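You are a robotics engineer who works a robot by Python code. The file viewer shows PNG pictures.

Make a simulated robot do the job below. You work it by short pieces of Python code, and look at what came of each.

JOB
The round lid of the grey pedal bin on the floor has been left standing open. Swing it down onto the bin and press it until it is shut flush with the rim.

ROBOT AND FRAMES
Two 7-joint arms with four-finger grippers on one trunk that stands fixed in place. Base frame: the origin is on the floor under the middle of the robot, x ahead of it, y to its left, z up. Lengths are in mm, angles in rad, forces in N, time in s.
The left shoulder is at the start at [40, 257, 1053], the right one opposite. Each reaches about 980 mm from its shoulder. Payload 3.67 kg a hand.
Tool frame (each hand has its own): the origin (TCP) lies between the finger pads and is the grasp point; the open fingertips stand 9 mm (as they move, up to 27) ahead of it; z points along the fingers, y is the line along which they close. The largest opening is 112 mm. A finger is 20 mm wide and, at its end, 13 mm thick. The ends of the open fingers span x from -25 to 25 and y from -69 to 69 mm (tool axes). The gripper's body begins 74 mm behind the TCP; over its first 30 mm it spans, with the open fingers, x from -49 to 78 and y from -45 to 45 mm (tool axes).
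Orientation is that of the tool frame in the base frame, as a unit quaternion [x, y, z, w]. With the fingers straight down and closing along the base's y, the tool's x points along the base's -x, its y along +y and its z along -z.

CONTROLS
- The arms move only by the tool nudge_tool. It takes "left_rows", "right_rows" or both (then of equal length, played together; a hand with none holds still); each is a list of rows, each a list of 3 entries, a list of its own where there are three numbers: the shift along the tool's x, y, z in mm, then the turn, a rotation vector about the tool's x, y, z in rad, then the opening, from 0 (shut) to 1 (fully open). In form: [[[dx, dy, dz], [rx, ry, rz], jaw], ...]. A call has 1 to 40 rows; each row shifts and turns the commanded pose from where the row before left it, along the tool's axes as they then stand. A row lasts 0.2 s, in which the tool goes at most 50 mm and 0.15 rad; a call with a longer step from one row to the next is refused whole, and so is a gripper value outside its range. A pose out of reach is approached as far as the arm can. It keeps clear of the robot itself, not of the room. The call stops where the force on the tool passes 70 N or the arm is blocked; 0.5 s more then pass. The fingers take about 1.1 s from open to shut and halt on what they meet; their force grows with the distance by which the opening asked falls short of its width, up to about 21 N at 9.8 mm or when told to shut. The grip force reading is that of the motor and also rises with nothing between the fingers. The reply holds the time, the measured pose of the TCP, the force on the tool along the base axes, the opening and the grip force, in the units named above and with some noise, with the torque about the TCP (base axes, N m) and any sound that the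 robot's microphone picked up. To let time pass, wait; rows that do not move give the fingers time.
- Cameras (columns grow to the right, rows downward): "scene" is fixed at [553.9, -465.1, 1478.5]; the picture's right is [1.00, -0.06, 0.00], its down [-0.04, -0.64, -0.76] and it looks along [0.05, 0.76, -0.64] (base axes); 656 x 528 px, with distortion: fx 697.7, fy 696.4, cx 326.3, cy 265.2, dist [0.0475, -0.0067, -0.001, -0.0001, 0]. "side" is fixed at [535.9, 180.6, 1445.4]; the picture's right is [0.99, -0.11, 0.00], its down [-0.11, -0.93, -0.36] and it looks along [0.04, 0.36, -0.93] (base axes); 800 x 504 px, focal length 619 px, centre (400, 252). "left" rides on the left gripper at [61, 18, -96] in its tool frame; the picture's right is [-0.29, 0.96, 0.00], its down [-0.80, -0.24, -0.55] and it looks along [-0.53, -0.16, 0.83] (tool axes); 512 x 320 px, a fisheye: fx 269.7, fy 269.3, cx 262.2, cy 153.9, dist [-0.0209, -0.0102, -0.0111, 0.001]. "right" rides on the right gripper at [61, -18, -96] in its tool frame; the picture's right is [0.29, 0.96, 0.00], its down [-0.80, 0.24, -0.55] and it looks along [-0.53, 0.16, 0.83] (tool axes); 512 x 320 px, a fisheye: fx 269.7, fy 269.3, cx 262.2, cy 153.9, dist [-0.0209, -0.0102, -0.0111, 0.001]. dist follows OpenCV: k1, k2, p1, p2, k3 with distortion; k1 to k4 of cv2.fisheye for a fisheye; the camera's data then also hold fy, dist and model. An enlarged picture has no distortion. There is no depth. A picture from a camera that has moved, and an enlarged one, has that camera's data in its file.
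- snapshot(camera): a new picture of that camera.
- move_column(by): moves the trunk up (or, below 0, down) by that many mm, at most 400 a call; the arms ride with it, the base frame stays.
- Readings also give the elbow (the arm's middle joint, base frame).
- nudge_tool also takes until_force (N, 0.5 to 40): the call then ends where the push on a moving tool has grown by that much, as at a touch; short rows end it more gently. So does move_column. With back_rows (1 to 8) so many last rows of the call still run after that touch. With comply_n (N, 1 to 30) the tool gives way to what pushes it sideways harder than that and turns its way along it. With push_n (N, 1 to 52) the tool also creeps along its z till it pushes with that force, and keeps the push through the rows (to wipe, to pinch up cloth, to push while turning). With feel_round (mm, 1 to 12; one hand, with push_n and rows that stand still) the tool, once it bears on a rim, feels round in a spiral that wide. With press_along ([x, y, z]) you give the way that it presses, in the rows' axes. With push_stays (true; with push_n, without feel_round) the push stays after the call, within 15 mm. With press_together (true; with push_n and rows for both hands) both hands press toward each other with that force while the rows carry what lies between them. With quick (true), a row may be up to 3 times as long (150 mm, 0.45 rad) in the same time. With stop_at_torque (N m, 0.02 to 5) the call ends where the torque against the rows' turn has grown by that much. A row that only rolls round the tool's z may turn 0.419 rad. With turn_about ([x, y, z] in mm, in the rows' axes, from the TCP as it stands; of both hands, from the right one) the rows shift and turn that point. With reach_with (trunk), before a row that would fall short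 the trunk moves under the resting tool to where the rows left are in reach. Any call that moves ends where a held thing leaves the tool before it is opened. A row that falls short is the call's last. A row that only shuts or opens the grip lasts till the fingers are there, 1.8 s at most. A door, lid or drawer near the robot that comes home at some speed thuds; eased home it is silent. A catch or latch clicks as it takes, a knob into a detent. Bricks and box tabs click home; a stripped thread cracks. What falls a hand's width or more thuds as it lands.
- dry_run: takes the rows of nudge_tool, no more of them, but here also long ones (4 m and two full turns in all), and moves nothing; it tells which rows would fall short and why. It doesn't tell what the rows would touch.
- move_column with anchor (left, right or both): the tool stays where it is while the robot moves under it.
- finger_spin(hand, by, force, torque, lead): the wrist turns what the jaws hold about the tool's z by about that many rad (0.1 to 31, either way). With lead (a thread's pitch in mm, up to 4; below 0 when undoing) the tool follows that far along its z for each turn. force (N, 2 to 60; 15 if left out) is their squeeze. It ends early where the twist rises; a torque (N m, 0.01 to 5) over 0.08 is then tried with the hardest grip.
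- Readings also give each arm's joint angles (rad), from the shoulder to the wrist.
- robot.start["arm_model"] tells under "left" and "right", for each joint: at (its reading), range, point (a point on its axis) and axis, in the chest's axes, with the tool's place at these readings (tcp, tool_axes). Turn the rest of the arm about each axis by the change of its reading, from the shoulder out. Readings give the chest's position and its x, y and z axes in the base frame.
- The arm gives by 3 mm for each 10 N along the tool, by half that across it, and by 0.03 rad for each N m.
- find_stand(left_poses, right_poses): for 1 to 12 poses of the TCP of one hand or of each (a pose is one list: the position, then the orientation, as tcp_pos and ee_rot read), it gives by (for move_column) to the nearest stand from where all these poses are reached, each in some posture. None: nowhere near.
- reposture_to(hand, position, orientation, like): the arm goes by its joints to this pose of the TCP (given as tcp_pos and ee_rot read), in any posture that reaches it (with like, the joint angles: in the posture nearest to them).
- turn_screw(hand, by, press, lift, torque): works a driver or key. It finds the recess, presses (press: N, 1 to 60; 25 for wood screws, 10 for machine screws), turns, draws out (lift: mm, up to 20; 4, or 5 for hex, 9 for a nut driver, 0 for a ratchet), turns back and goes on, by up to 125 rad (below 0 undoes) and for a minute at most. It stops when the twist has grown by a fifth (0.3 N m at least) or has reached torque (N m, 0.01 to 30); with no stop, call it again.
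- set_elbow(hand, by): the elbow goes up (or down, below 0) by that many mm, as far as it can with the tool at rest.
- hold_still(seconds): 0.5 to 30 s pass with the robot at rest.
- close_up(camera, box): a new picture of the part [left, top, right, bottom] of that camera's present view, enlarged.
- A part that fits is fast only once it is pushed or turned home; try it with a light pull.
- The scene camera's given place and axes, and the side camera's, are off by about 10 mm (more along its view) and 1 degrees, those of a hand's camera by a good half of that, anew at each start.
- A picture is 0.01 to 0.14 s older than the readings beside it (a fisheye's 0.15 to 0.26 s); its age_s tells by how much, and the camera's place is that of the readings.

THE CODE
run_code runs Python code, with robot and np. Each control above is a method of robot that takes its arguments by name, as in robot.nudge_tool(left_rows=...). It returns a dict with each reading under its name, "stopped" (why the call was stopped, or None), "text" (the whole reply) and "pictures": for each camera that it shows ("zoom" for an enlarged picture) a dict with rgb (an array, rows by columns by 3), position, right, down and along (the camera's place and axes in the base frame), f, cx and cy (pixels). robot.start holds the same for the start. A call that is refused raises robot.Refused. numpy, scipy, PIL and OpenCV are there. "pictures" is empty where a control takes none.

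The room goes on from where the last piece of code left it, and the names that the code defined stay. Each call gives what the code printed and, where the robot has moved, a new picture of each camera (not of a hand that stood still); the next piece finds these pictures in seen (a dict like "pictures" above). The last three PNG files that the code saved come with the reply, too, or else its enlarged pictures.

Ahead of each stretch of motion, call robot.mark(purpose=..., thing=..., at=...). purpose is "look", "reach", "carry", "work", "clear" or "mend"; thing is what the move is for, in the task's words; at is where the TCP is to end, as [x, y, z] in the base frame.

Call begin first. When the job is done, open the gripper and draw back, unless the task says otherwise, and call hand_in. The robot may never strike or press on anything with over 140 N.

Request:
begin()

```text
The code runs in /workdir/runs/start0.
t: 0.0
left_tcp_pos: [472.2, 493.0, 841.8]
left_ee_rot: [0.0, 1.0, 0.001, -0.001]
left_wrist_force: [-0.2, 0.0, -0.6]
left_moment: [0.02, 0.01, -0.02]
left_finger_gap: 112.5
left_gripper_force: 0.1
left_joint angles: [0.319, 1.424, -0.202, 1.911, 1.477, -1.726, 0.37]
left_elbow: [87.7, 603.6, 1008.6]
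right_tcp_pos: [505.8, 40.9, 836.2]
right_ee_rot: [0.0, 1.0, 0.001, -0.001]
right_wrist_force: [0.7, -0.5, 0.0]
right_moment: [0.0, 0.02, 0.0]
right_finger_gap: 112.0
right_gripper_force: 0.0
right_joint angles: [1.361, 0.316, -1.332, 1.689, -1.754, 1.761, -1.81]
right_elbow: [377.1, -336.3, 989.2]
trunk travel left (down, up): [-173.0, 341.0]
chest position: [6.1, 1.9, 1052.9]
chest axes: [[1.0, 0.0004, -0.0042], [-0.0004, 1.0, -0.0021], [0.0042, 0.0021, 1.0]]
at 0 s; pictures: scene, right, left, side
```

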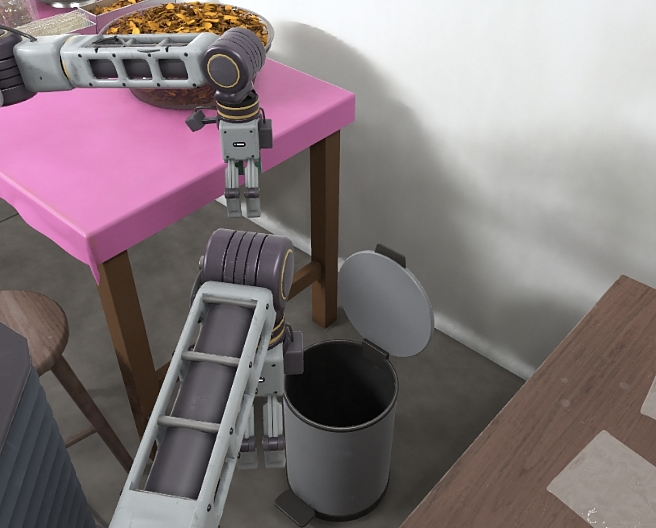

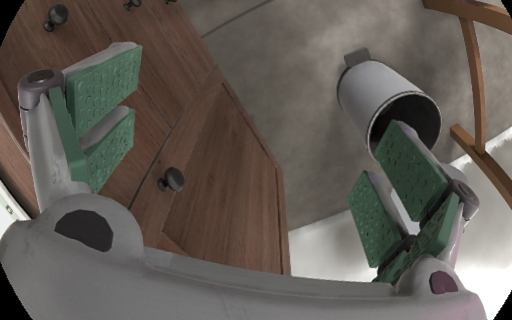

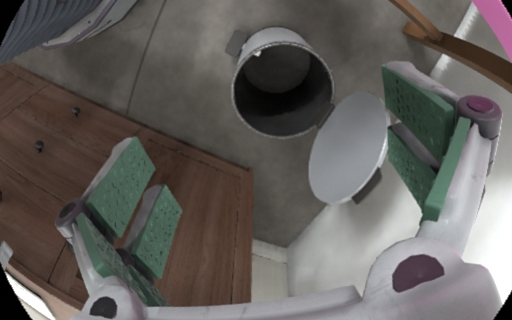

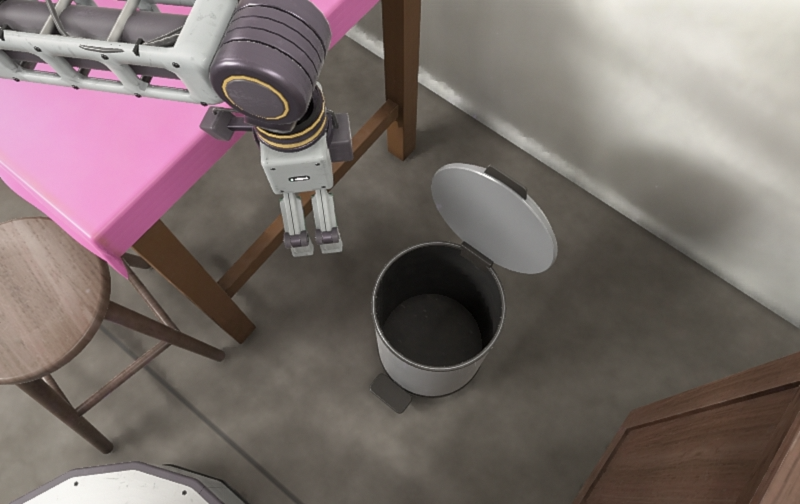

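```python
from PIL import Image
import cv2
S=robot.start
print(S.keys())
for k,p in S['pictures'].items():
    print(k,{a:(b if a!='rgb' else b.shape) for a,b in p.items()})
print(S['arm_model'])
z1=robot.close_up(camera='side',box=[340,140,600,430])
z2=robot.close_up(camera='scene',box=[260,230,460,528])
z3=robot.close_up(camera='left',box=[210,10,410,220])
for n,z in (('z1',z1),('z2',z2),('z3',z3)):
    p=z['pictures']['zoom']
    print({a:(b if a!='rgb' else b.shape) for a,b in p.items()})
    Image.fromarray(p['rgb']).save(n+'.png')
```

```text
dict_keys(['stopped', 'text', 't', 'left_tcp_pos', 'left_ee_rot', 'left_wrist_force', 'left_moment', 'left_finger_gap', 'left_gripper_force', 'left_joint angles', 'left_elbow', 'right_tcp_pos', 'right_ee_rot', 'right_wrist_force', 'right_moment', 'right_finger_gap', 'right_gripper_force', 'right_joint angles', 'right_elbow', 'trunk travel left (down, up)', 'chest position', 'chest axes', 'pictures', 'arm_model'])
scene {'position': array([ 553.9, -465.1, 1478.5]), 'right': array([ 0.998 , -0.0629,  0.    ]), 'down': array([-0.0405, -0.6433, -0.7646]), 'along': array([ 0.0481,  0.7631, -0.6445]), 'f': 697.7, 'cx': 326.3, 'cy': 265.2, 'fy': 696.4, 'dist': array([ 0.0475, -0.0067, -0.001 , -0.0001,  0.    ]), 'model': 'radial', 'age_s': 0.086, 'rgb': (528, 656, 3)}
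right {'position': array([444. ,  23.3, 931.9]), 'right': array([-2.894e-01,  9.573e-01,  5.000e-04]), 'down': array([0.7978, 0.2409, 0.5527]), 'along': array([ 0.5291,  0.1603, -0.8333]), 'f': 269.7, 'cx': 262.2, 'cy': 153.9, 'fy': 269.3, 'dist': array([-0.0209, -0.0102, -0.0111,  0.001 ]), 'model': 'fisheye', 'age_s': 0.189, 'rgb': (320, 512, 3)}
left {'position': array([412. , 510.8, 938.4]), 'right': array([2.887e-01, 9.574e-01, 2.000e-04]), 'down': array([ 0.7982, -0.2408,  0.5521]), 'along': array([ 0.5286, -0.1593, -0.8337]), 'f': 269.7, 'cx': 262.2, 'cy': 153.9, 'fy': 269.3, 'dist': array([-0.0209, -0.0102, -0.0111,  0.001 ]), 'model': 'fisheye', 'age_s': 0.243, 'rgb': (320, 512, 3)}
side {'position': array([ 535.9,  180.6, 1445.4]), 'right': array([ 0.9935, -0.1138,  0.    ]), 'down': array([-0.1062, -0.9278, -0.3576]), 'along': array([ 0.0407,  0.3553, -0.9339]), 'f': 619.4, 'cx': 400.0, 'cy': 252.0, 'age_s': 0.098, 'rgb': (504, 800, 3)}
{'left': {'at': [0.31887, 1.42489, -0.20263, 1.91044, 1.4762, -1.72665, 0.36914], 'range': [[-1.15192, 2.96706], [-0.40143, 2.56563], [-2.56563, 2.56563], [0.03491, 2.51327], [-2.86234, 2.86234], [-2.00713, 2.00713], [-3.00197, 3.00197]], 'point': [[35.6, 178.9, 1.4], [35.6, 254.3, 1.6], [40.5, 358.7, -12.7], [83.9, 601.2, -42.2], [213.6, 585.3, -24.5], [463.6, 488.2, 19.0], [464.0, 488.4, -36.0]], 'axis': [[0.0, -1.0, -0.0021], [0.9483, -0.0007, 0.3174], [-0.0462, -0.9897, 0.1359], [0.1168, -0.1404, -0.9832], [-0.92, 0.3576, -0.1603], [-0.3614, -0.9324, -0.0058], [-0.0069, -0.0036, 1.0]], 'slides': [False, False, False, False, False, False, False], 'tcp': [465.1, 489.0, -202.5], 'tool_axes': [[-1.0, 0.0006, -0.0069], [0.0006, 1.0, 0.0036], [0.0069, 0.0036, -1.0]]}, 'right': {'at': [1.36101, 0.31556, -1.33134, 1.68983, -1.75458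, 1.76139, -1.80991], 'range': [[-1.15192, 2.96706], [-0.40143, 2.56563], [-2.56563, 2.56563], [0.03491, 2.51327], [-2.86234, 2.86234], [-2.00713, 2.00713], [-3.00197, 3.00197]], 'point': [[35.6, -183.3, 0.7], [35.6, -258.8, 0.5], [133.7, -291.4, -20.0], [373.8, -337.8, -62.4], [434.5, -222.4, -43.1], [497.2, 36.7, 9.8], [497.6, 36.9, -45.2]], 'axis': [[0.0, -1.0, -0.0021], [-0.2042, 0.0021, -0.9789], [0.9306, -0.31, -0.1948], [0.1263, -0.2275, 0.9655], [0.2307, 0.9534, 0.1945], [-0.9716, 0.2364, -0.0064], [0.0075, 0.0035, -1.0]], 'slides': [False, False, False, False, False, False, False], 'tcp': [498.8, 37.4, -211.7], 'tool_axes': [[-1.0, -0.0004, -0.0075], [-0.0004, 1.0, 0.0035], [0.0075, 0.0035, -1.0]]}}
{'position': array([ 535.9,  180.6, 1445.4]), 'right': array([ 0.9935, -0.1138,  0.    ]), 'down': array([-0.1062, -0.9278, -0.3576]), 'along': array([ 0.0407,  0.3553, -0.9339]), 'f': 1076.4, 'cx': 278.3, 'cy': 194.6, 'age_s': 0.098, 'rgb': (504, 800, 3)}
{'position': array([ 553.9, -465.1, 1478.5]), 'right': array([ 0.998 , -0.0629,  0.    ]), 'down': array([-0.0405, -0.6433, -0.7646]), 'along': array([ 0.0481,  0.7631, -0.6445]), 'f': 1238.4, 'cx': 268.3, 'cy': 62.5, 'age_s': 0.086, 'rgb': (527, 656, 3)}
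{'position': array([412. , 510.8, 938.4]), 'right': array([2.887e-01, 9.574e-01, 2.000e-04]), 'down': array([ 0.7982, -0.2408,  0.5521]), 'along': array([ 0.5286, -0.1593, -0.8337]), 'f': 525.4, 'cx': 127.4, 'cy': 362.8, 'age_s': 0.243, 'rgb': (512, 512, 3)}
at 0 s; pictures: z1.png, z2.png, z3.png
```

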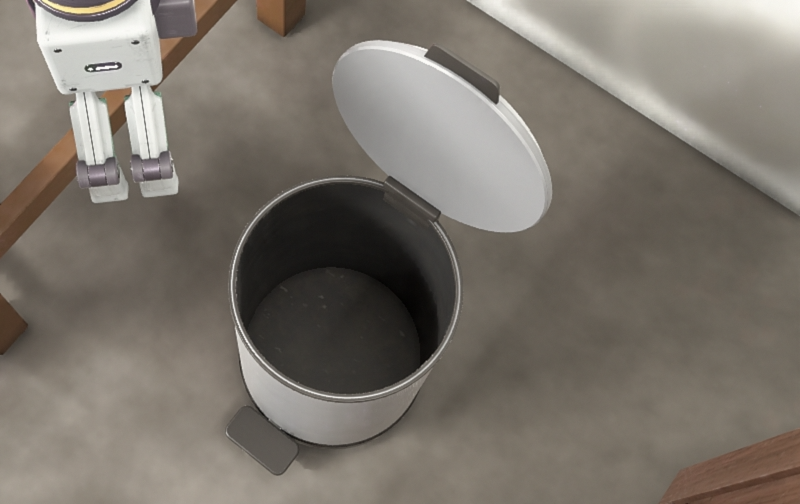

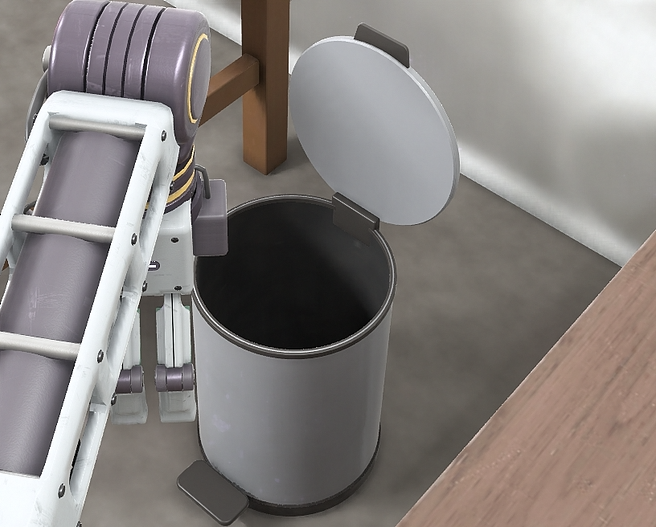

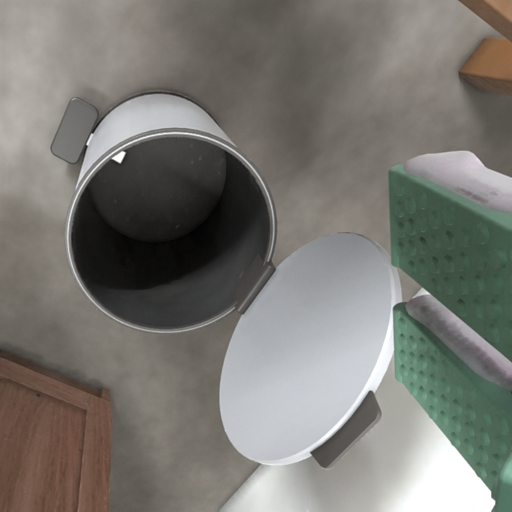

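```python
Z={'side':z1['pictures']['zoom'],'scene':z2['pictures']['zoom'],'left':z3['pictures']['zoom']}
a=robot.close_up(camera='side',box=[400,150,600,286])['pictures']['zoom']
b=robot.close_up(camera='scene',box=[310,236,470,370])['pictures']['zoom']
c=robot.close_up(camera='left',box=[290,85,410,215])['pictures']['zoom']
ZZ={'side':a,'scene':b,'left':c}
for k,p in ZZ.items():
    print({a:(b if a!='rgb' else b.shape) for a,b in p.items() if a in('f','cx','cy','rgb')})
    im=Image.fromarray(p['rgb']); im.resize((im.width*2,im.height*2),Image.LANCZOS).save('zz_'+k+'.png')
```

```text
{'f': 2295.3, 'cx': 29.4, 'cy': 378.0, 'rgb': (504, 800, 3)}
{'f': 2743.0, 'cx': 78.0, 'cy': 114.8, 'rgb': (527, 656, 3)}
{'f': 918.9, 'cx': -83.3, 'cy': 271.9, 'rgb': (512, 512, 3)}
at 0 s; pictures: zz_side.png, zz_scene.png, zz_left.png
```

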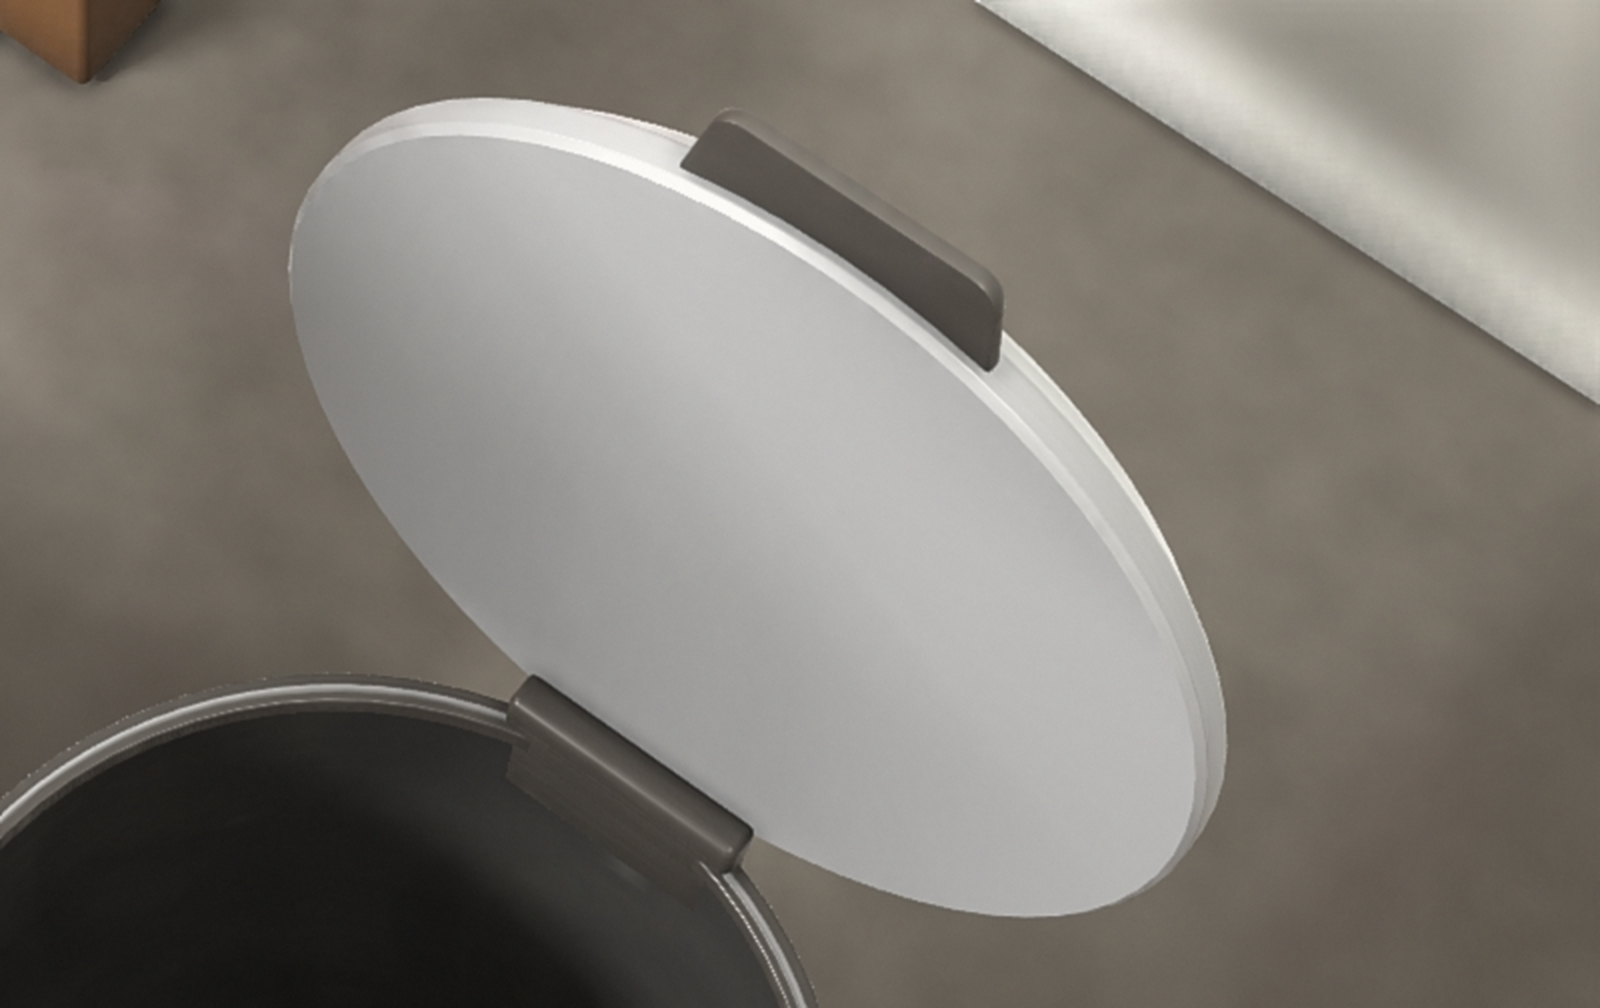

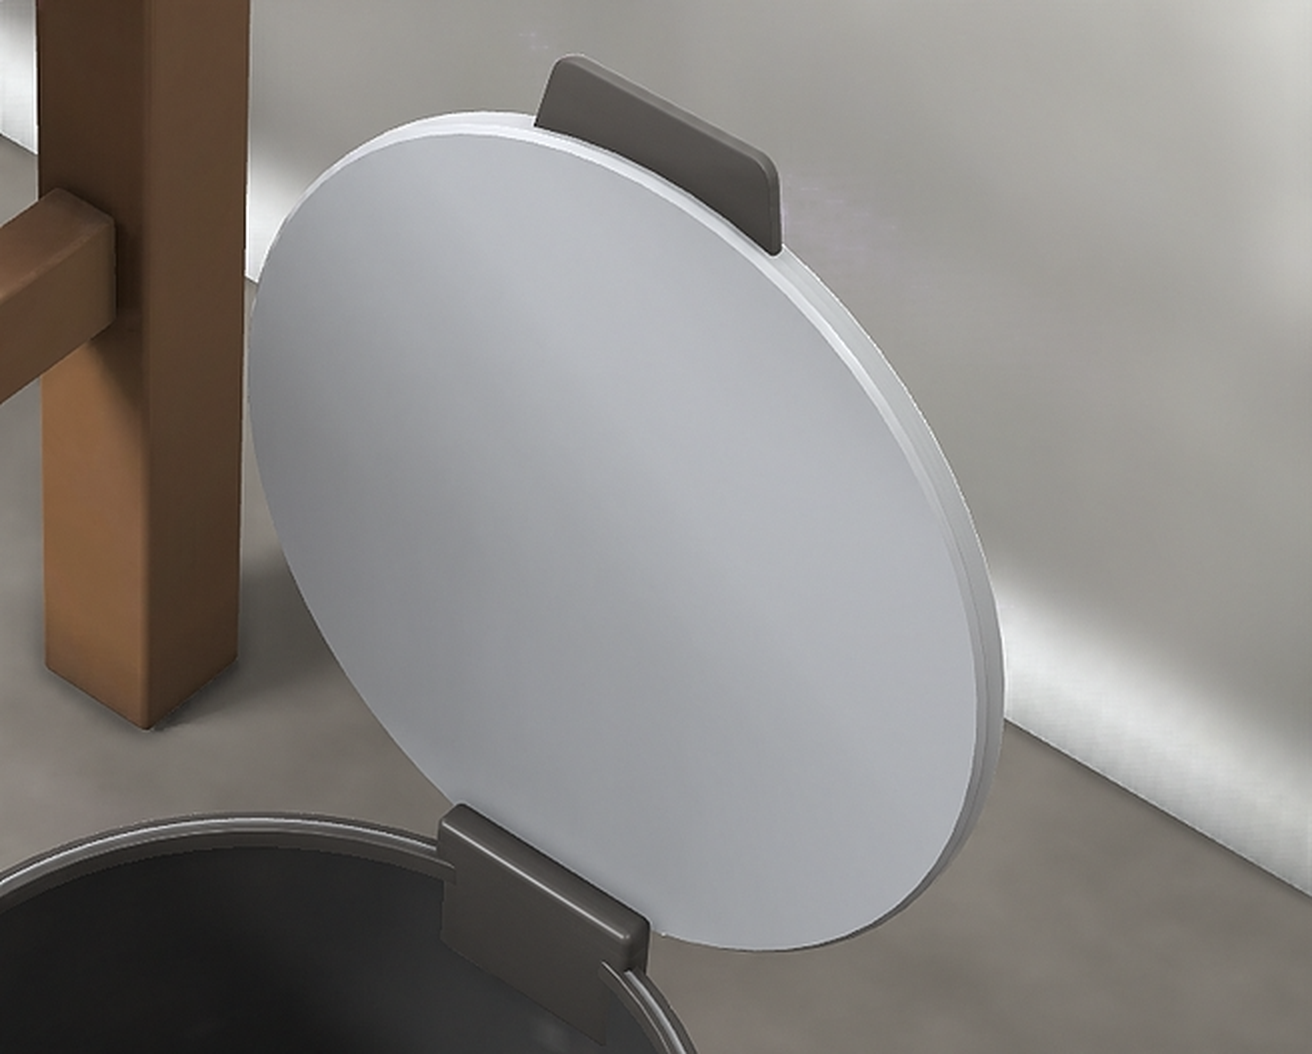

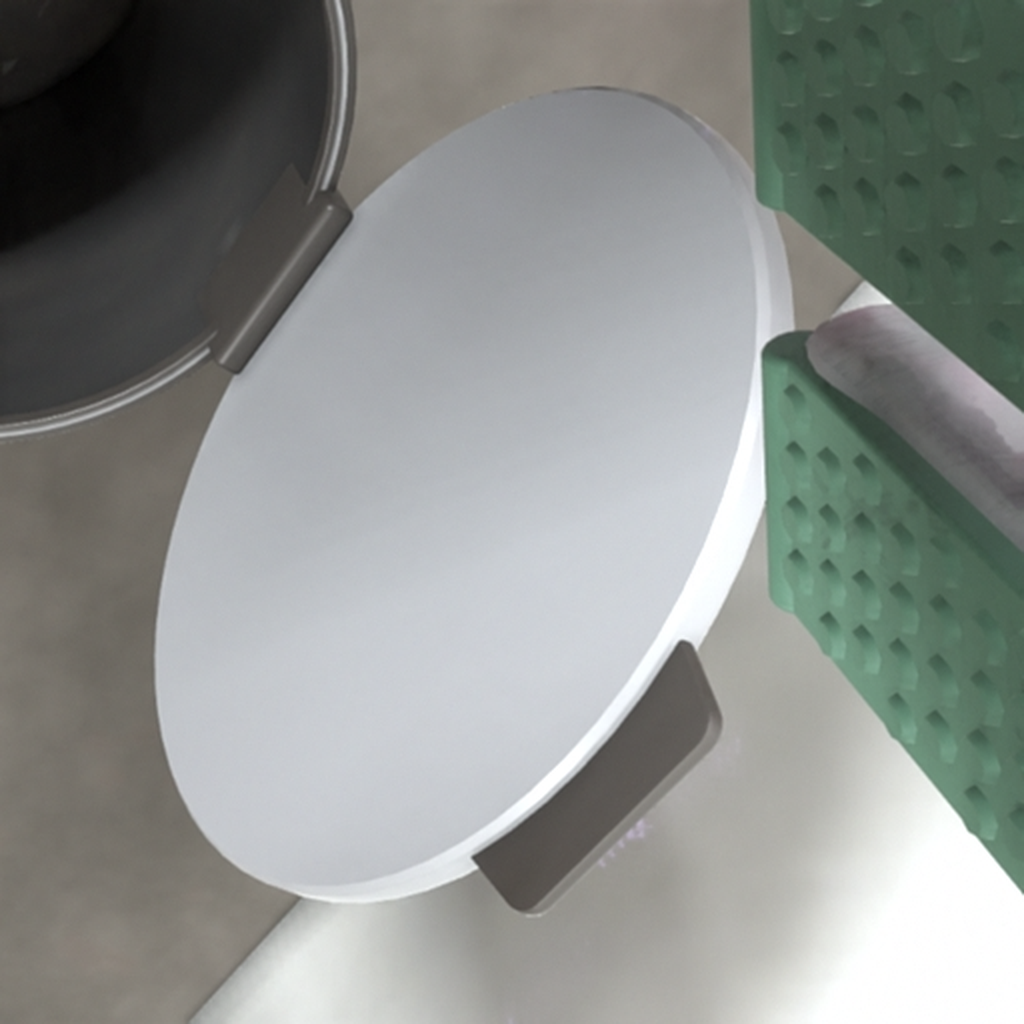

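```python
from scipy.optimize import least_squares
from scipy.spatial.transform import Rotation as Rot
np.set_printoptions(precision=2,suppress=True,linewidth=160)
def camR(p): 
    M=np.array([p['right'],p['down'],p['along']]).T
    U,_,V=np.linalg.svd(M); return U@V
def dirc(p,u,v):
    m=p.get('model')
    K=np.array([[p['f'],0,p['cx']],[0,p.get('fy',p['f']),p['cy']],[0,0,1]])
    pt=np.array([[[u,v]]],float)
    if m=='fisheye': x,y=cv2.fisheye.undistortPoints(pt,K,np.array(p['dist']))[0,0]
    elif m=='radial': x,y=cv2.undistortPoints(pt,K,np.array(p['dist']))[0,0]
    else: x,y=(u-p['cx'])/p['f'],(v-p['cy'])/p['f']
    d=np.array([x,y,1.]);return d/np.linalg.norm(d)
def ray(p,u,v,corr=None):
    R=camR(p);o=np.array(p['position'],float)
    if corr is not None:
        o=o+R@corr[:3];R=R@Rot.from_rotvec(corr[3:]).as_matrix()
    return o,R@dirc(p,u,v)
def tri(rays):
    A=np.zeros((3,3));b=np.zeros(3)
    for o,d in rays:
        M=np.eye(3)-np.outer(d,d);A+=M;b+=M@o
    X=np.linalg.solve(A,b)
    return X,[round(float(np.linalg.norm(np.cross(X-o,d))),1) for o,d in rays]
pts={'tabL':{'side':(681,165),'scene':(535,125),'left':(682,641)},
'tabR':{'side':(988,371),'scene':(775,255),'left':(473,857)},
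'topL':{'side':(728,112),'scene':(568,57),'left':(720,725)},
'topR':{'side':(998,283),'scene':(773,162),'left':(530,914)},
'hL':{'side':(533,678),'scene':(460,804),'left':(350,213)},
'hR':{'side':(752,830),'scene':(648,921),'left':(236,373)},
'leg':{'side':(84,84),'scene':(148,729)}}
for n,d in pts.items():
    print(n,*tri([ray(ZZ[k],u/2,v/2) for k,(u,v) in d.items()]))
for k,p in Z.items():
    im=Image.fromarray(p['rgb']); im.resize((im.width*2,im.height*2),Image.LANCZOS).save('z_'+k+'.png')
```

```text
tabL [720.22 627.69 585.24] [2.1, 0.8, 1.6]
tabR [775.13 572.42 585.8 ] [1.8, 0.2, 1.9]
topL [727.41 627.17 607.86] [2.3, 0.9, 1.9]
topR [773.95 580.09 609.88] [1.2, 0.2, 1.4]
hL [706.19 605.97 354.12] [2.6, 2.6, 2.3]
hR [754.33 557.81 355.58] [2.5, 1.7, 1.6]
leg [638.68 974.2   19.46] [3.0, 3.0]
at 0 s; pictures: z_side.png, z_scene.png, z_left.png
```

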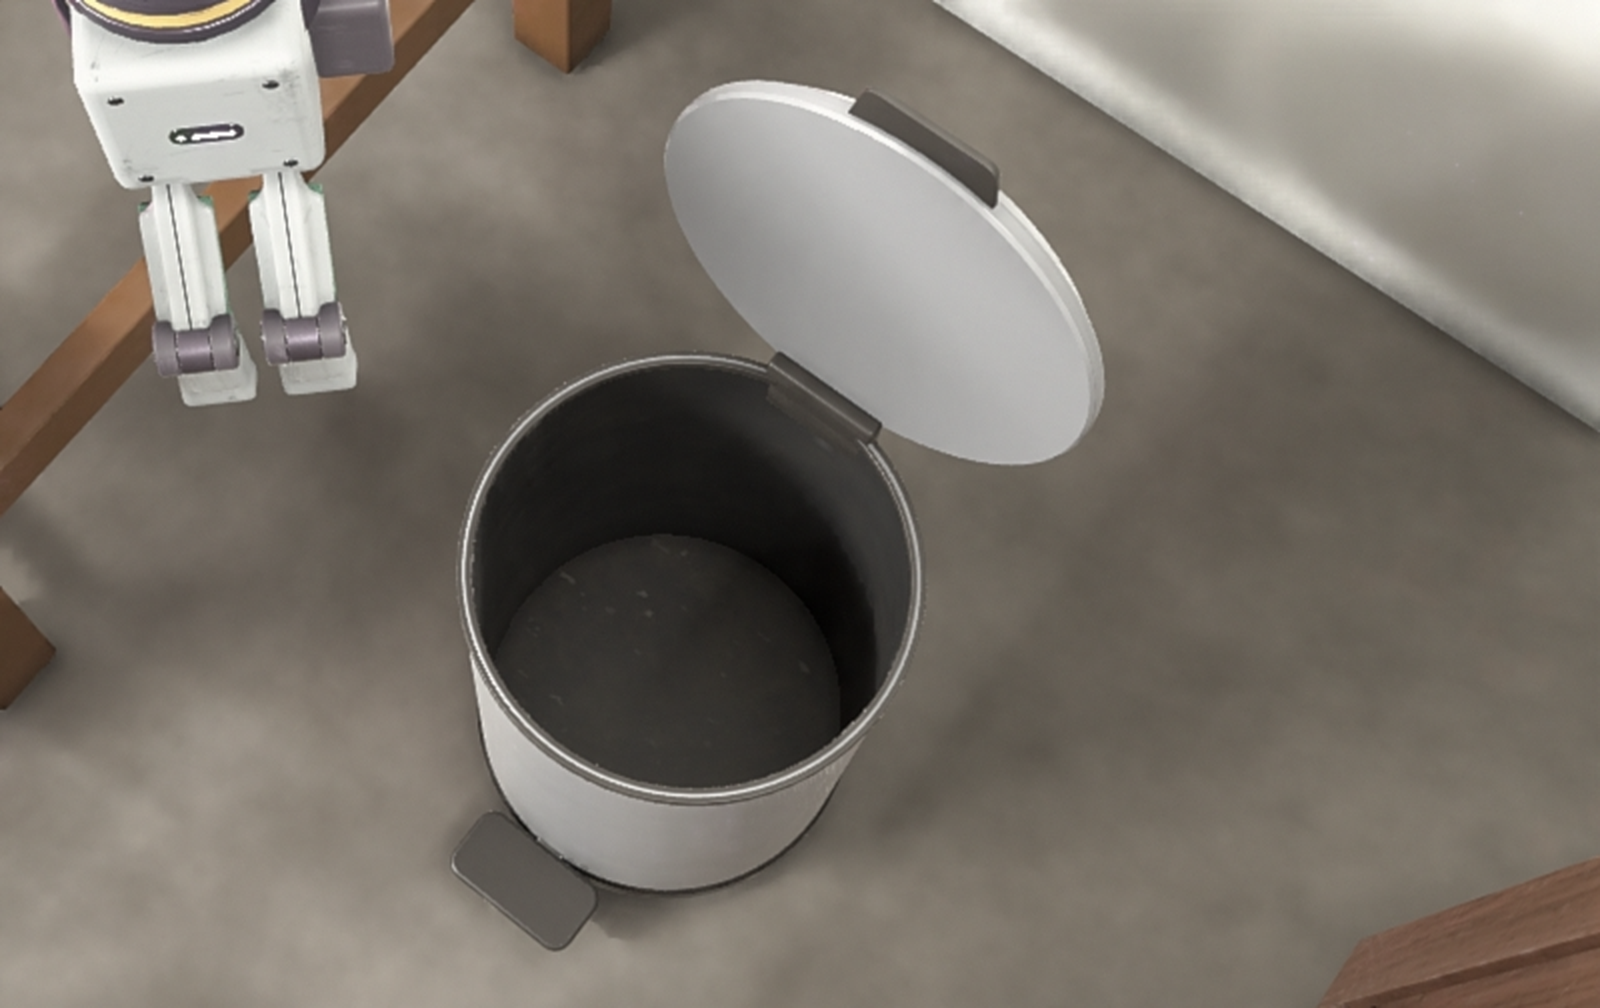

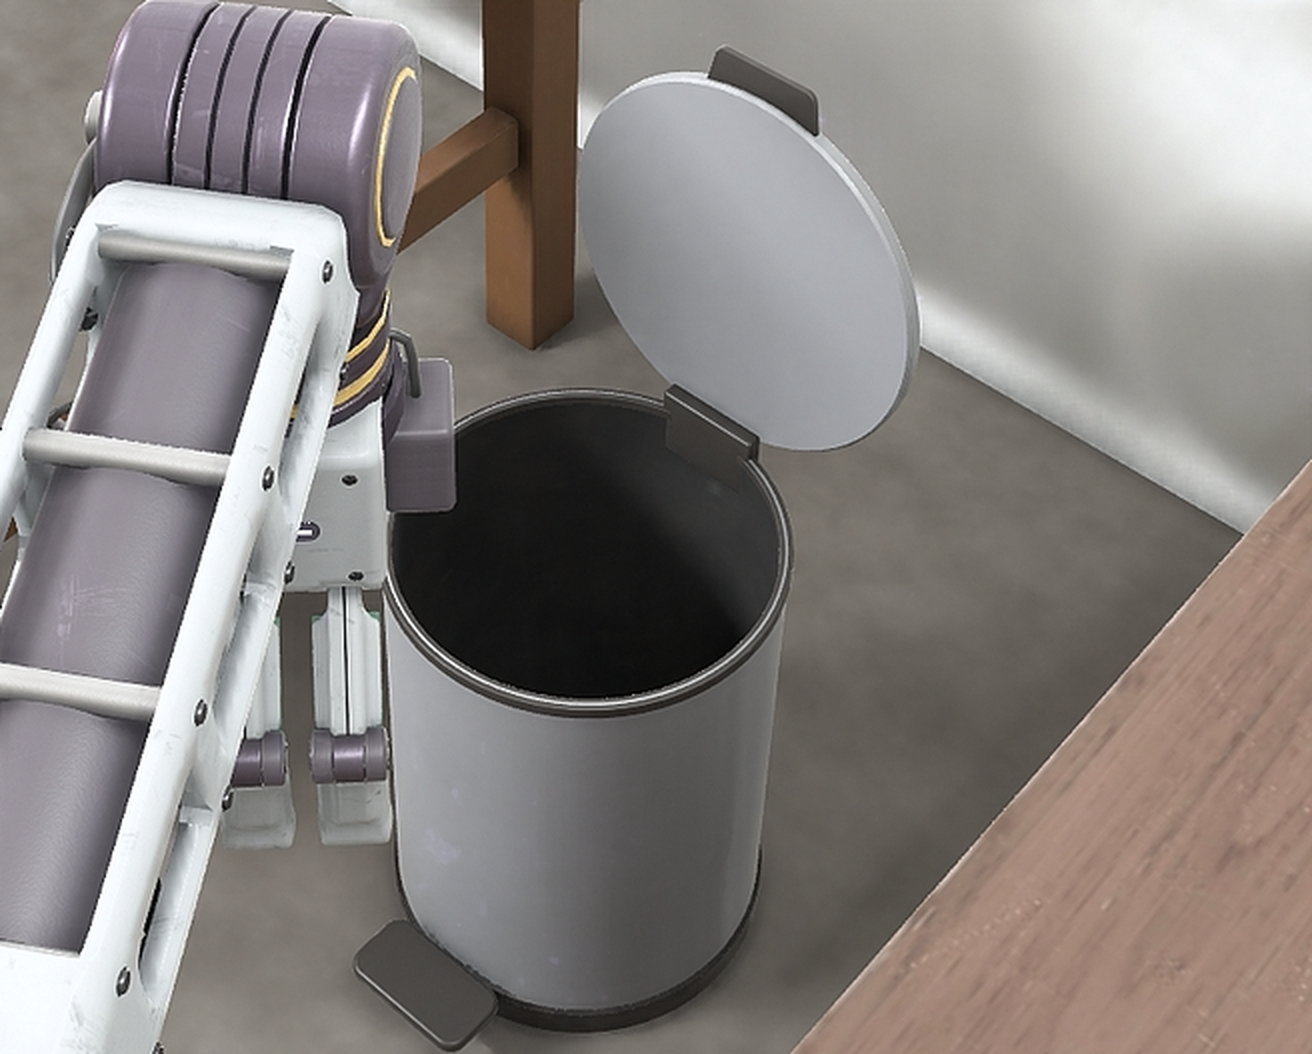

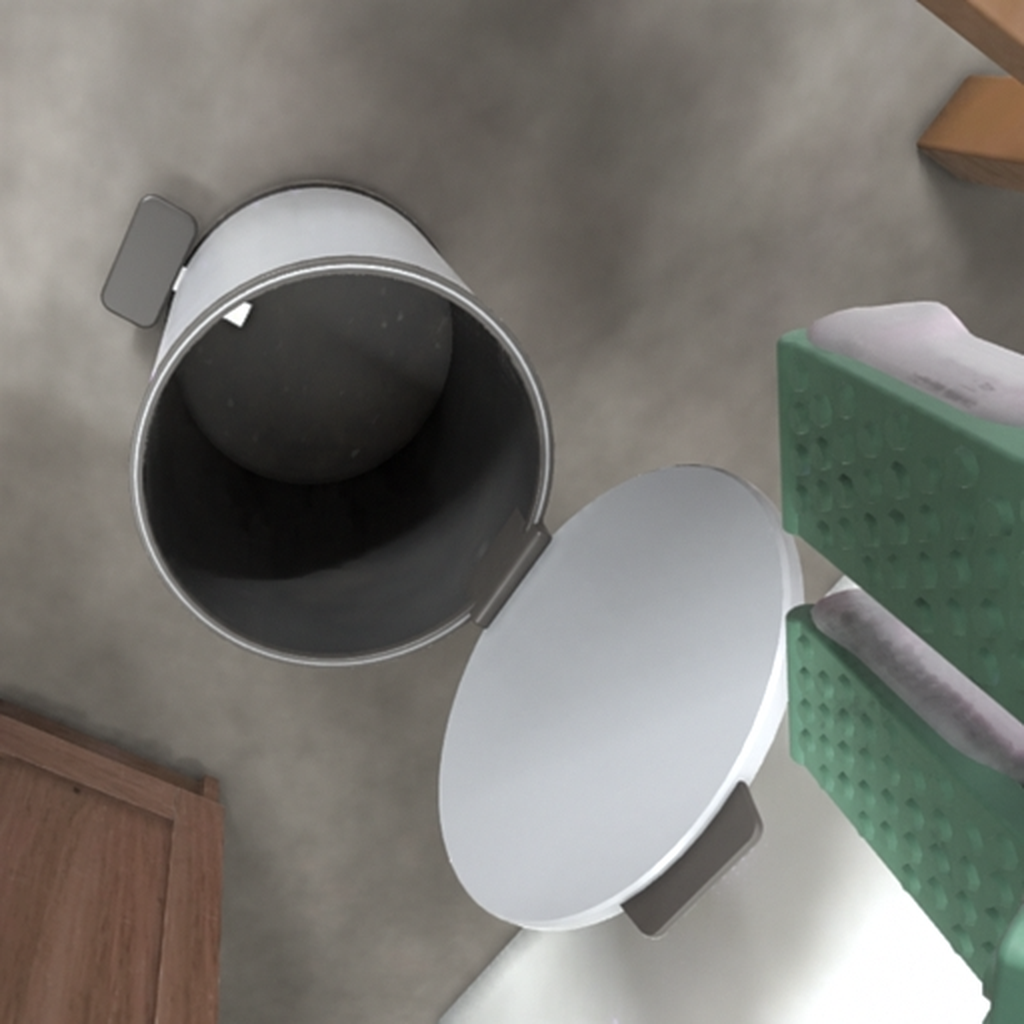

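```python
rim={'side':[(465,575),(490,470),(560,397),(680,358),(750,365),(900,490),(918,580),(900,665),(830,752),(700,795),(590,770),(500,690)],
'scene':[(590,393),(500,409),(660,404),(775,495),(787,555),(760,628),(690,686),(600,703),(500,682),(420,625)],
'left':[(340,265),(240,293),(160,380),(137,470),(170,580),(250,645),(340,662),(440,637),(547,460),(520,365),(440,288)]}
lid={'side':[(292,275),(330,180),(450,135),(600,162),(800,262),(1000,420),(1130,590),(1195,780),(1150,878),(1030,916),(850,880),(450,598),(340,435)],
'scene':[(248,370),(300,208),(470,134),(600,165),(760,272),(900,445),(975,690),(930,873),(760,950),(400,745),(290,575)],
'left':[(590,89),(700,130),(757,310),(720,490),(620,692),(480,833),(330,886),(200,820),(155,660),(190,480),(450,133)]}
def circres(P,obs,c,n,r,corr={}):
    out=[]
    for k,l in obs.items():
        for u,v in l:
            o,d=ray(P[k],u/2,v/2,corr.get(k));X=o+d*((c-o)@n)/(d@n)
            out.append(np.linalg.norm(X-c)-r)
    return np.array(out)
f=least_squares(lambda x:circres(Z,rim,x[:3],np.array([0,0,1.]),x[3]),[640,490,340,120])
print('rim',f.x,np.std(f.fun))
nn=lambda az,el:np.array([np.cos(az)*np.cos(el),np.sin(az)*np.cos(el),np.sin(el)])
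g=least_squares(lambda x:circres(ZZ,lid,x[:3],nn(x[4],x[5]),x[3]),[740,590,470,120,.78,-.1])
print('lid',g.x,np.degrees(g.x[4:]),np.std(g.fun))
P0=S['pictures']
def onz(p,u,v,z):
    o,d=ray(p,u,v);return o+d*(z-o[2])/d[2]
print('wall base side',onz(P0['side'],420,84,0),onz(P0['side'],798,340,0))
print('wall base scene',onz(P0['scene'],436,329,0),onz(P0['scene'],526,380,0))
print('table corner',tri([ray(P0['scene'],93,238),ray(P0['side'],98,240)]))
for z in (720,750):
    print('table far corner',onz(P0['scene'],355,95,z), onz(P0['scene'],93,238,z),onz(P0['scene'],0,170,z))
print('cab',onz(P0['left'],253,170,0),onz(P0['left'],10,63,0),onz(P0['side'],631,410,0),onz(P0['side'],578,503,0))
for z in (850,900):
    print('counter',onz(P0['scene'],622,275,z),onz(P0['scene'],402,526,z))
Image.fromarray(P0['scene']['rgb']).resize((1312,1056),Image.LANCZOS).save('sc.png')
Image.fromarray(P0['side']['rgb']).resize((1600,1008),Image.LANCZOS).save('si.png')
```

```text
rim [642.68 493.19 346.09 119.55] 2.5557526561777277
lid [736.78 588.92 468.84 123.46   0.78  -0.07] [44.97 -4.08] 2.2478727952245934
wall base side [ 711.36 1222.52    0.  ] [1510.57  401.33    0.  ]
wall base scene [970.03 971.66   0.  ] [1179.41  762.82    0.  ]
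table corner (array([210.16, 502.62, 745.93]), [6.8, 6.8])
table far corner [ 717.55 1052.71  720.  ] [205.73 532.7  720.  ] [-17.89 766.54 720.  ]
table far corner [711.08 992.68 750.  ] [219.5  493.24 750.  ] [  4.72 717.82 750.  ]
cab [1076.02  268.89    0.  ] [  83.69 -761.2    -0.  ] [1077.52  288.03    0.  ] [915.28 109.07   0.  ]
counter [1001.91  232.66  850.  ] [ 649.03 -115.55  850.  ]
counter [966.27 177.15 900.  ] [ 641.46 -143.36  900.  ]
at 0 s; pictures: sc.png, si.png
```

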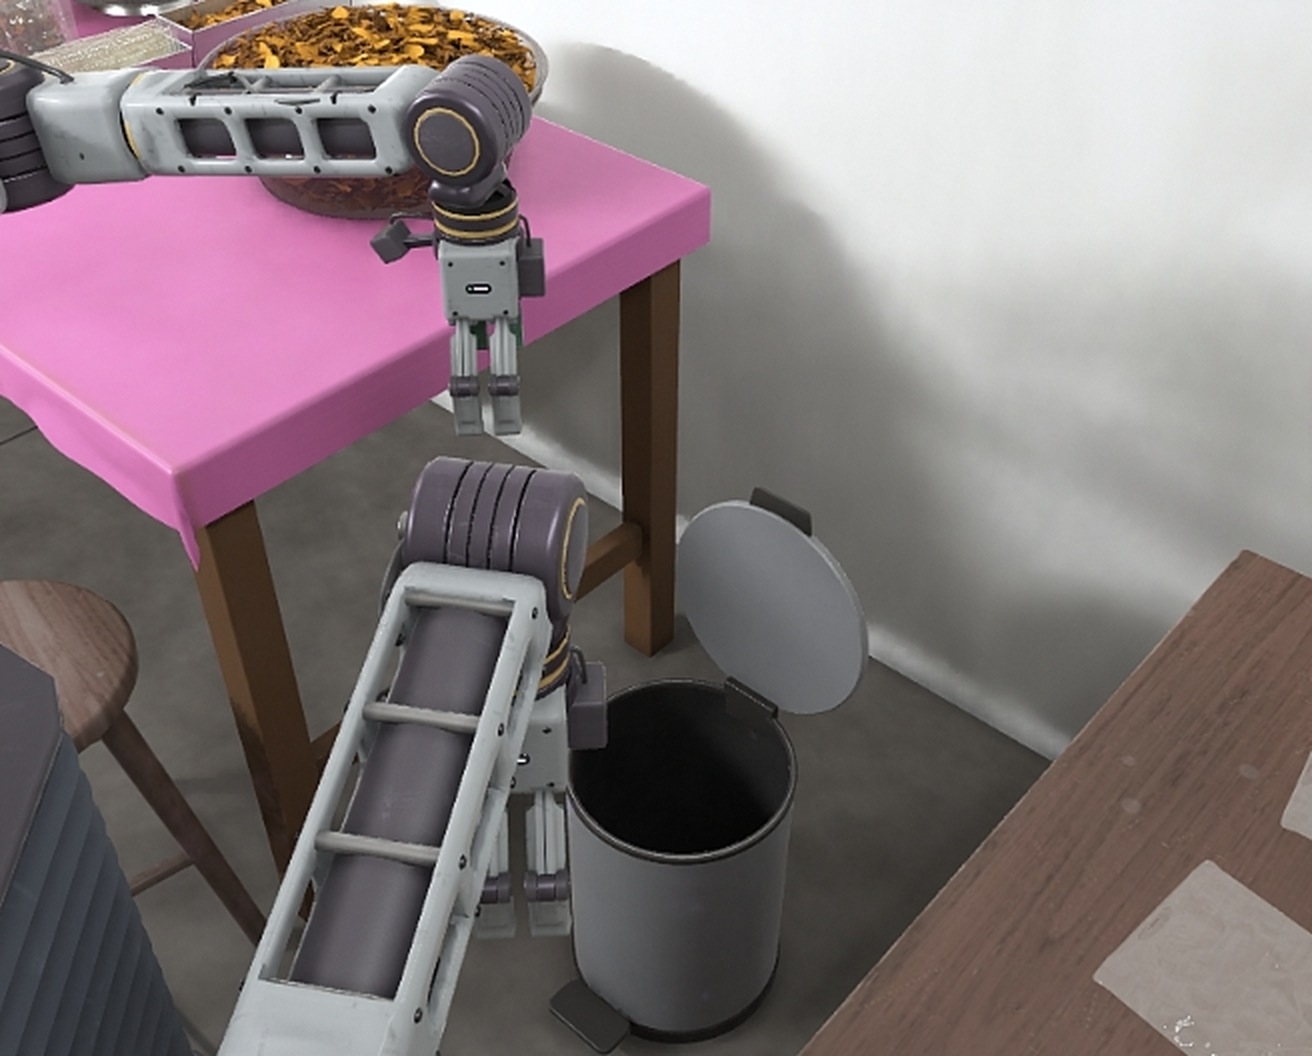

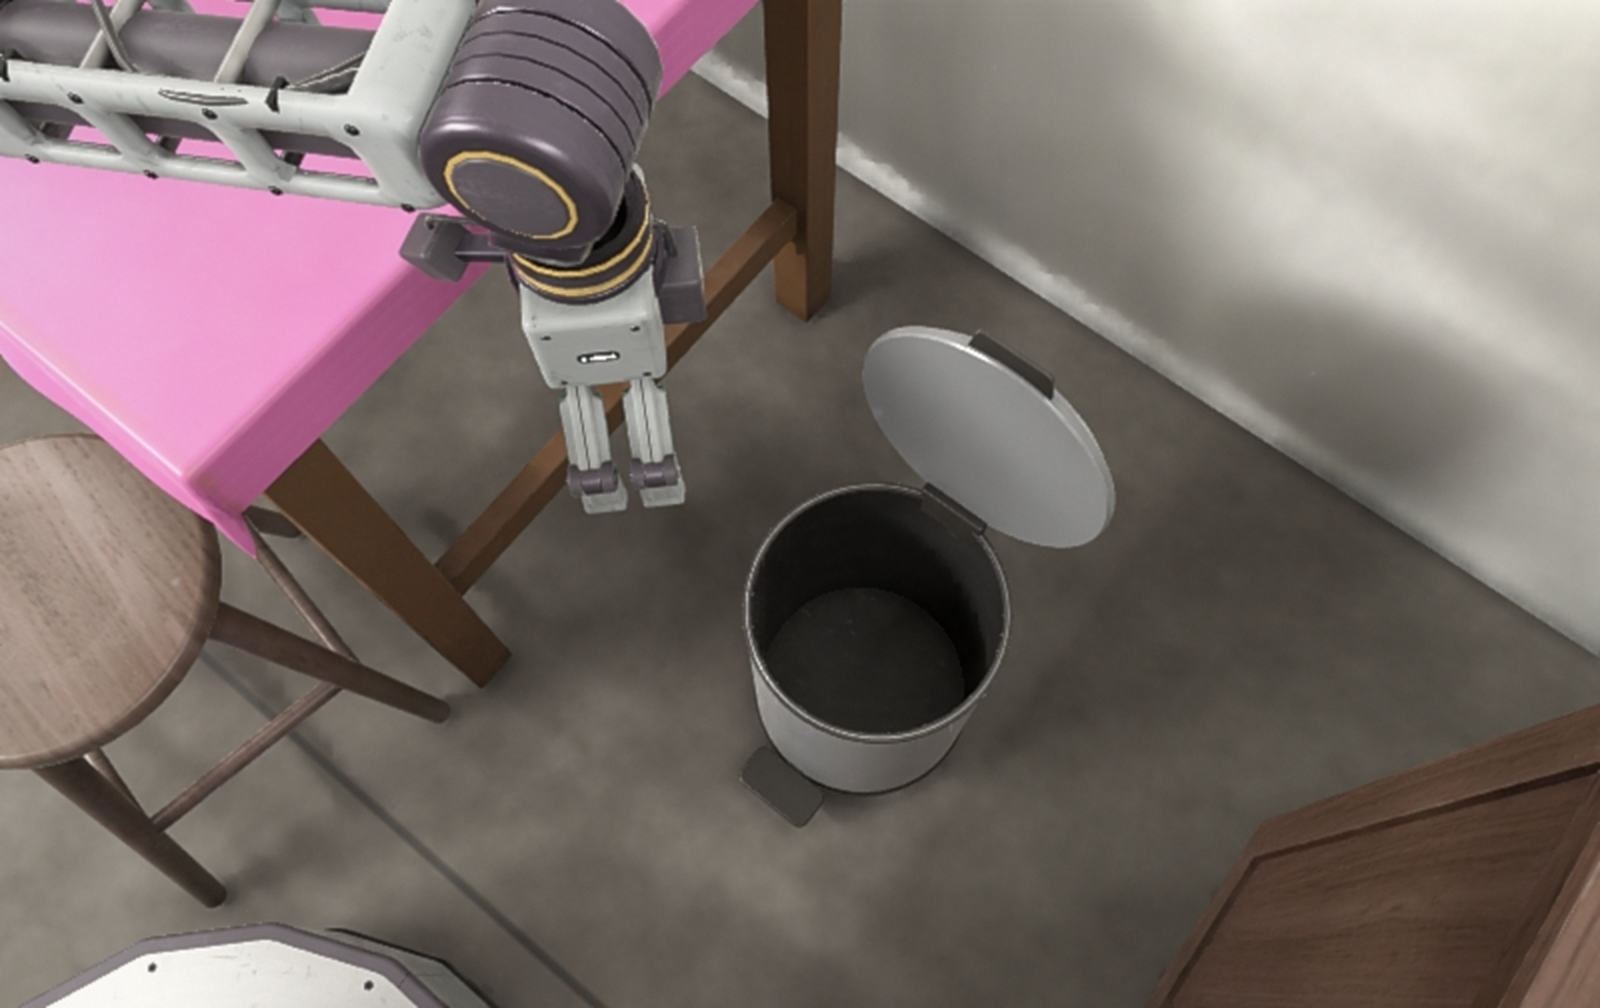

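```python
from scipy.spatial.transform import Slerp
U=np.array([1,1,0])/2**.5;V=np.array([-1,1,0])/2**.5;W=np.array([0,0,1.])
def B(u,v,z): return u*U+v*V+z*W
def uvz(p): p=np.array(p,float);return np.array([p@U,p@V,p[2]])
def Rtool(tilt):
    t=np.radians(tilt);z=np.sin(t)*U-np.cos(t)*W;x=V;y=np.cross(z,x)
    return Rot.from_matrix(np.array([x,y,z]).T)
H=np.array([927.,346.]);V0=-104.5
def lidpt(th,r,n):
    t=np.radians(th);return B(H[0]-r*np.cos(t)+n*np.sin(t),V0,H[1]+r*np.sin(t)+n*np.cos(t))
def rows_from(p,R,way):
    rows=[];p=np.array(p,float)
    for q,Q,j in way:
        rows.append([R.inv().apply(q-p).tolist(),(R.inv()*Q).as_rotvec().tolist(),float(j)]);p,R=q,Q
    return rows
def pose(r): return np.array(r['left_tcp_pos'],float),Rot.from_quat(r['left_ee_rot'])
def line(p0,R0,j0,p1,R1,j1,n):
    sl=Slerp([0,1],Rot.concatenate([R0,R1]));out=[]
    for i in range(1,n+1):
        s=(1-np.cos(np.pi*i/n))/2;out.append((p0+(p1-p0)*s,sl(s),j0+(j1-j0)*s))
    return out
AM=S['arm_model']['left']
def fk(q,r=S):
    P=np.array(AM['point']+[AM['tcp']],float);A=np.array(AM['axis'],float);T=np.array(AM['tool_axes'],float)
    for i in range(7):
        Q=Rot.from_rotvec(A[i]/np.linalg.norm(A[i])*(q[i]-AM['at'][i]))
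        P[i+1:]=P[i]+Q.apply(P[i+1:]-P[i]);T=Q.apply(T)
        if i<6:A[i+1:]=Q.apply(A[i+1:])
    C=np.array(r['chest axes']);return np.array(r['chest position'])+P@C,T@C
p0,R0=pose(S)
R1=Rtool(35)
tip=lidpt(94,267,10)
cage=tip-R1.apply([0,12,4]);pre=cage-R1.apply([0,0,65])
print(tip,cage,pre)
way=line(p0,R0,1,pre,R1,.62,14)+[(cage,R1,.6)]
for th in range(85,-1,-10):
    Q=Rtool(35+10*(94-th)/94);way.append((lidpt(th,267,10)-Q.apply([0,0,6]),Q,.5))
d=robot.dry_run(left_rows=rows_from(p0,R0,way));print(d)
# least-motion IK guess of the elbow
def ik(q,p,R,r=S):
    q=np.array(q,float)
    def e(q):
        P,T=fk(q,r);return np.r_[(P[-1]-p)/1000,(Rot.from_matrix(T.T)*R.inv()).as_rotvec()*.3]
    for it in range(60):
        e0=e(q);J=np.array([(e(q+1e-5*np.eye(7)[i])-e0)/1e-5 for i in range(7)]).T
        q-=.5*J.T@np.linalg.solve(J@J.T+1e-5*np.eye(6),e0)
        if np.linalg.norm(e0)<2e-4:break
    return q
q=S['left_joint angles']
for p,Q,j in way[5:]:
    q=ik(q,p,Q);P,_=fk(q);print(uvz(p),q,'elbow uvz',uvz(P[3]))
```

```text
[749.6  601.82 611.65] [741.03 593.25 608.05] [714.67 566.88 661.29]
{'stopped': None, 'text': 'every row is in reach', 'every row is in reach': '', 'pictures': {}}
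[769.46 -31.63 771.63] [ 0.55  1.12 -0.46  1.69  0.97 -1.69 -0.02] elbow uvz [509.01 292.27 928.14]
[794.35 -44.9  751.55] [ 0.59  1.07 -0.52  1.62  0.87 -1.62 -0.12] elbow uvz [511.84 276.05 918.21]
[819.24 -58.16 731.46] [ 0.63  1.02 -0.58  1.54  0.78 -1.54 -0.22] elbow uvz [513.99 259.9  909.45]
[842.88 -70.76 712.39] [ 0.66  0.98 -0.62  1.46  0.7  -1.45 -0.3 ] elbow uvz [515.49 244.18 901.89]
[864.08 -82.06 695.27] [ 0.68  0.94 -0.66  1.38  0.63 -1.36 -0.38] elbow uvz [516.45 229.38 895.66]
[881.79 -91.5  680.98] [ 0.71  0.9  -0.7   1.31  0.58 -1.28 -0.44] elbow uvz [517.   216.18 890.87]
[895.12 -98.6  670.23] [ 0.72  0.87 -0.72  1.25  0.55 -1.22 -0.48] elbow uvz [517.26 205.56 887.55]
[ 903.39 -103.01  663.55] [ 0.73  0.85 -0.73  1.21  0.53 -1.18 -0.51] elbow uvz [517.36 198.59 885.63]
[ 906.19 -104.5   661.29] [ 0.74  0.84 -0.74  1.19  0.52 -1.16 -0.52] elbow uvz [517.39 196.16 885.02]
[ 943.48 -104.5   608.05] [ 0.81  0.71 -0.76  0.87  0.5  -0.99 -0.61] elbow uvz [516.   146.12 876.95]
[ 910.17 -104.5   617.71] [ 0.72  0.79 -0.76  1.1   0.47 -1.07 -0.5 ] elbow uvz [511.4  183.31 871.87]
[ 863.94 -104.5   611.28] [ 0.62  0.86 -0.76  1.3   0.42 -1.12 -0.36] elbow uvz [502.53 215.76 866.03]
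[ 819.52 -104.5   596.93] [ 0.53  0.9  -0.78  1.44  0.36 -1.16 -0.24] elbow uvz [493.15 237.15 860.28]
[ 778.26 -104.5   575.1 ] [ 0.45  0.9  -0.8   1.54  0.28 -1.18 -0.13] elbow uvz [483.08 249.73 851.98]
[ 741.4  -104.5   546.45] [ 0.39  0.89 -0.83  1.58  0.18 -1.19 -0.03] elbow uvz [471.86 254.9  840.06]
[ 710.06 -104.5   511.85] [ 0.34  0.85 -0.87  1.58  0.08 -1.19  0.06] elbow uvz [459.15 253.6  824.82]
[ 685.2  -104.5   472.34] [ 0.31  0.79 -0.9   1.53 -0.02 -1.16  0.13] elbow uvz [444.98 246.28 807.4 ]
[ 667.56 -104.5   429.12] [ 0.29  0.72 -0.94  1.43 -0.11 -1.12  0.21] elbow uvz [429.79 232.69 789.25]
[ 657.68 -104.5   383.51] [ 0.29  0.63 -0.97  1.27 -0.21 -1.05  0.28] elbow uvz [414.1  211.64 771.7 ]
at 0 s; pictures: scene, side
```

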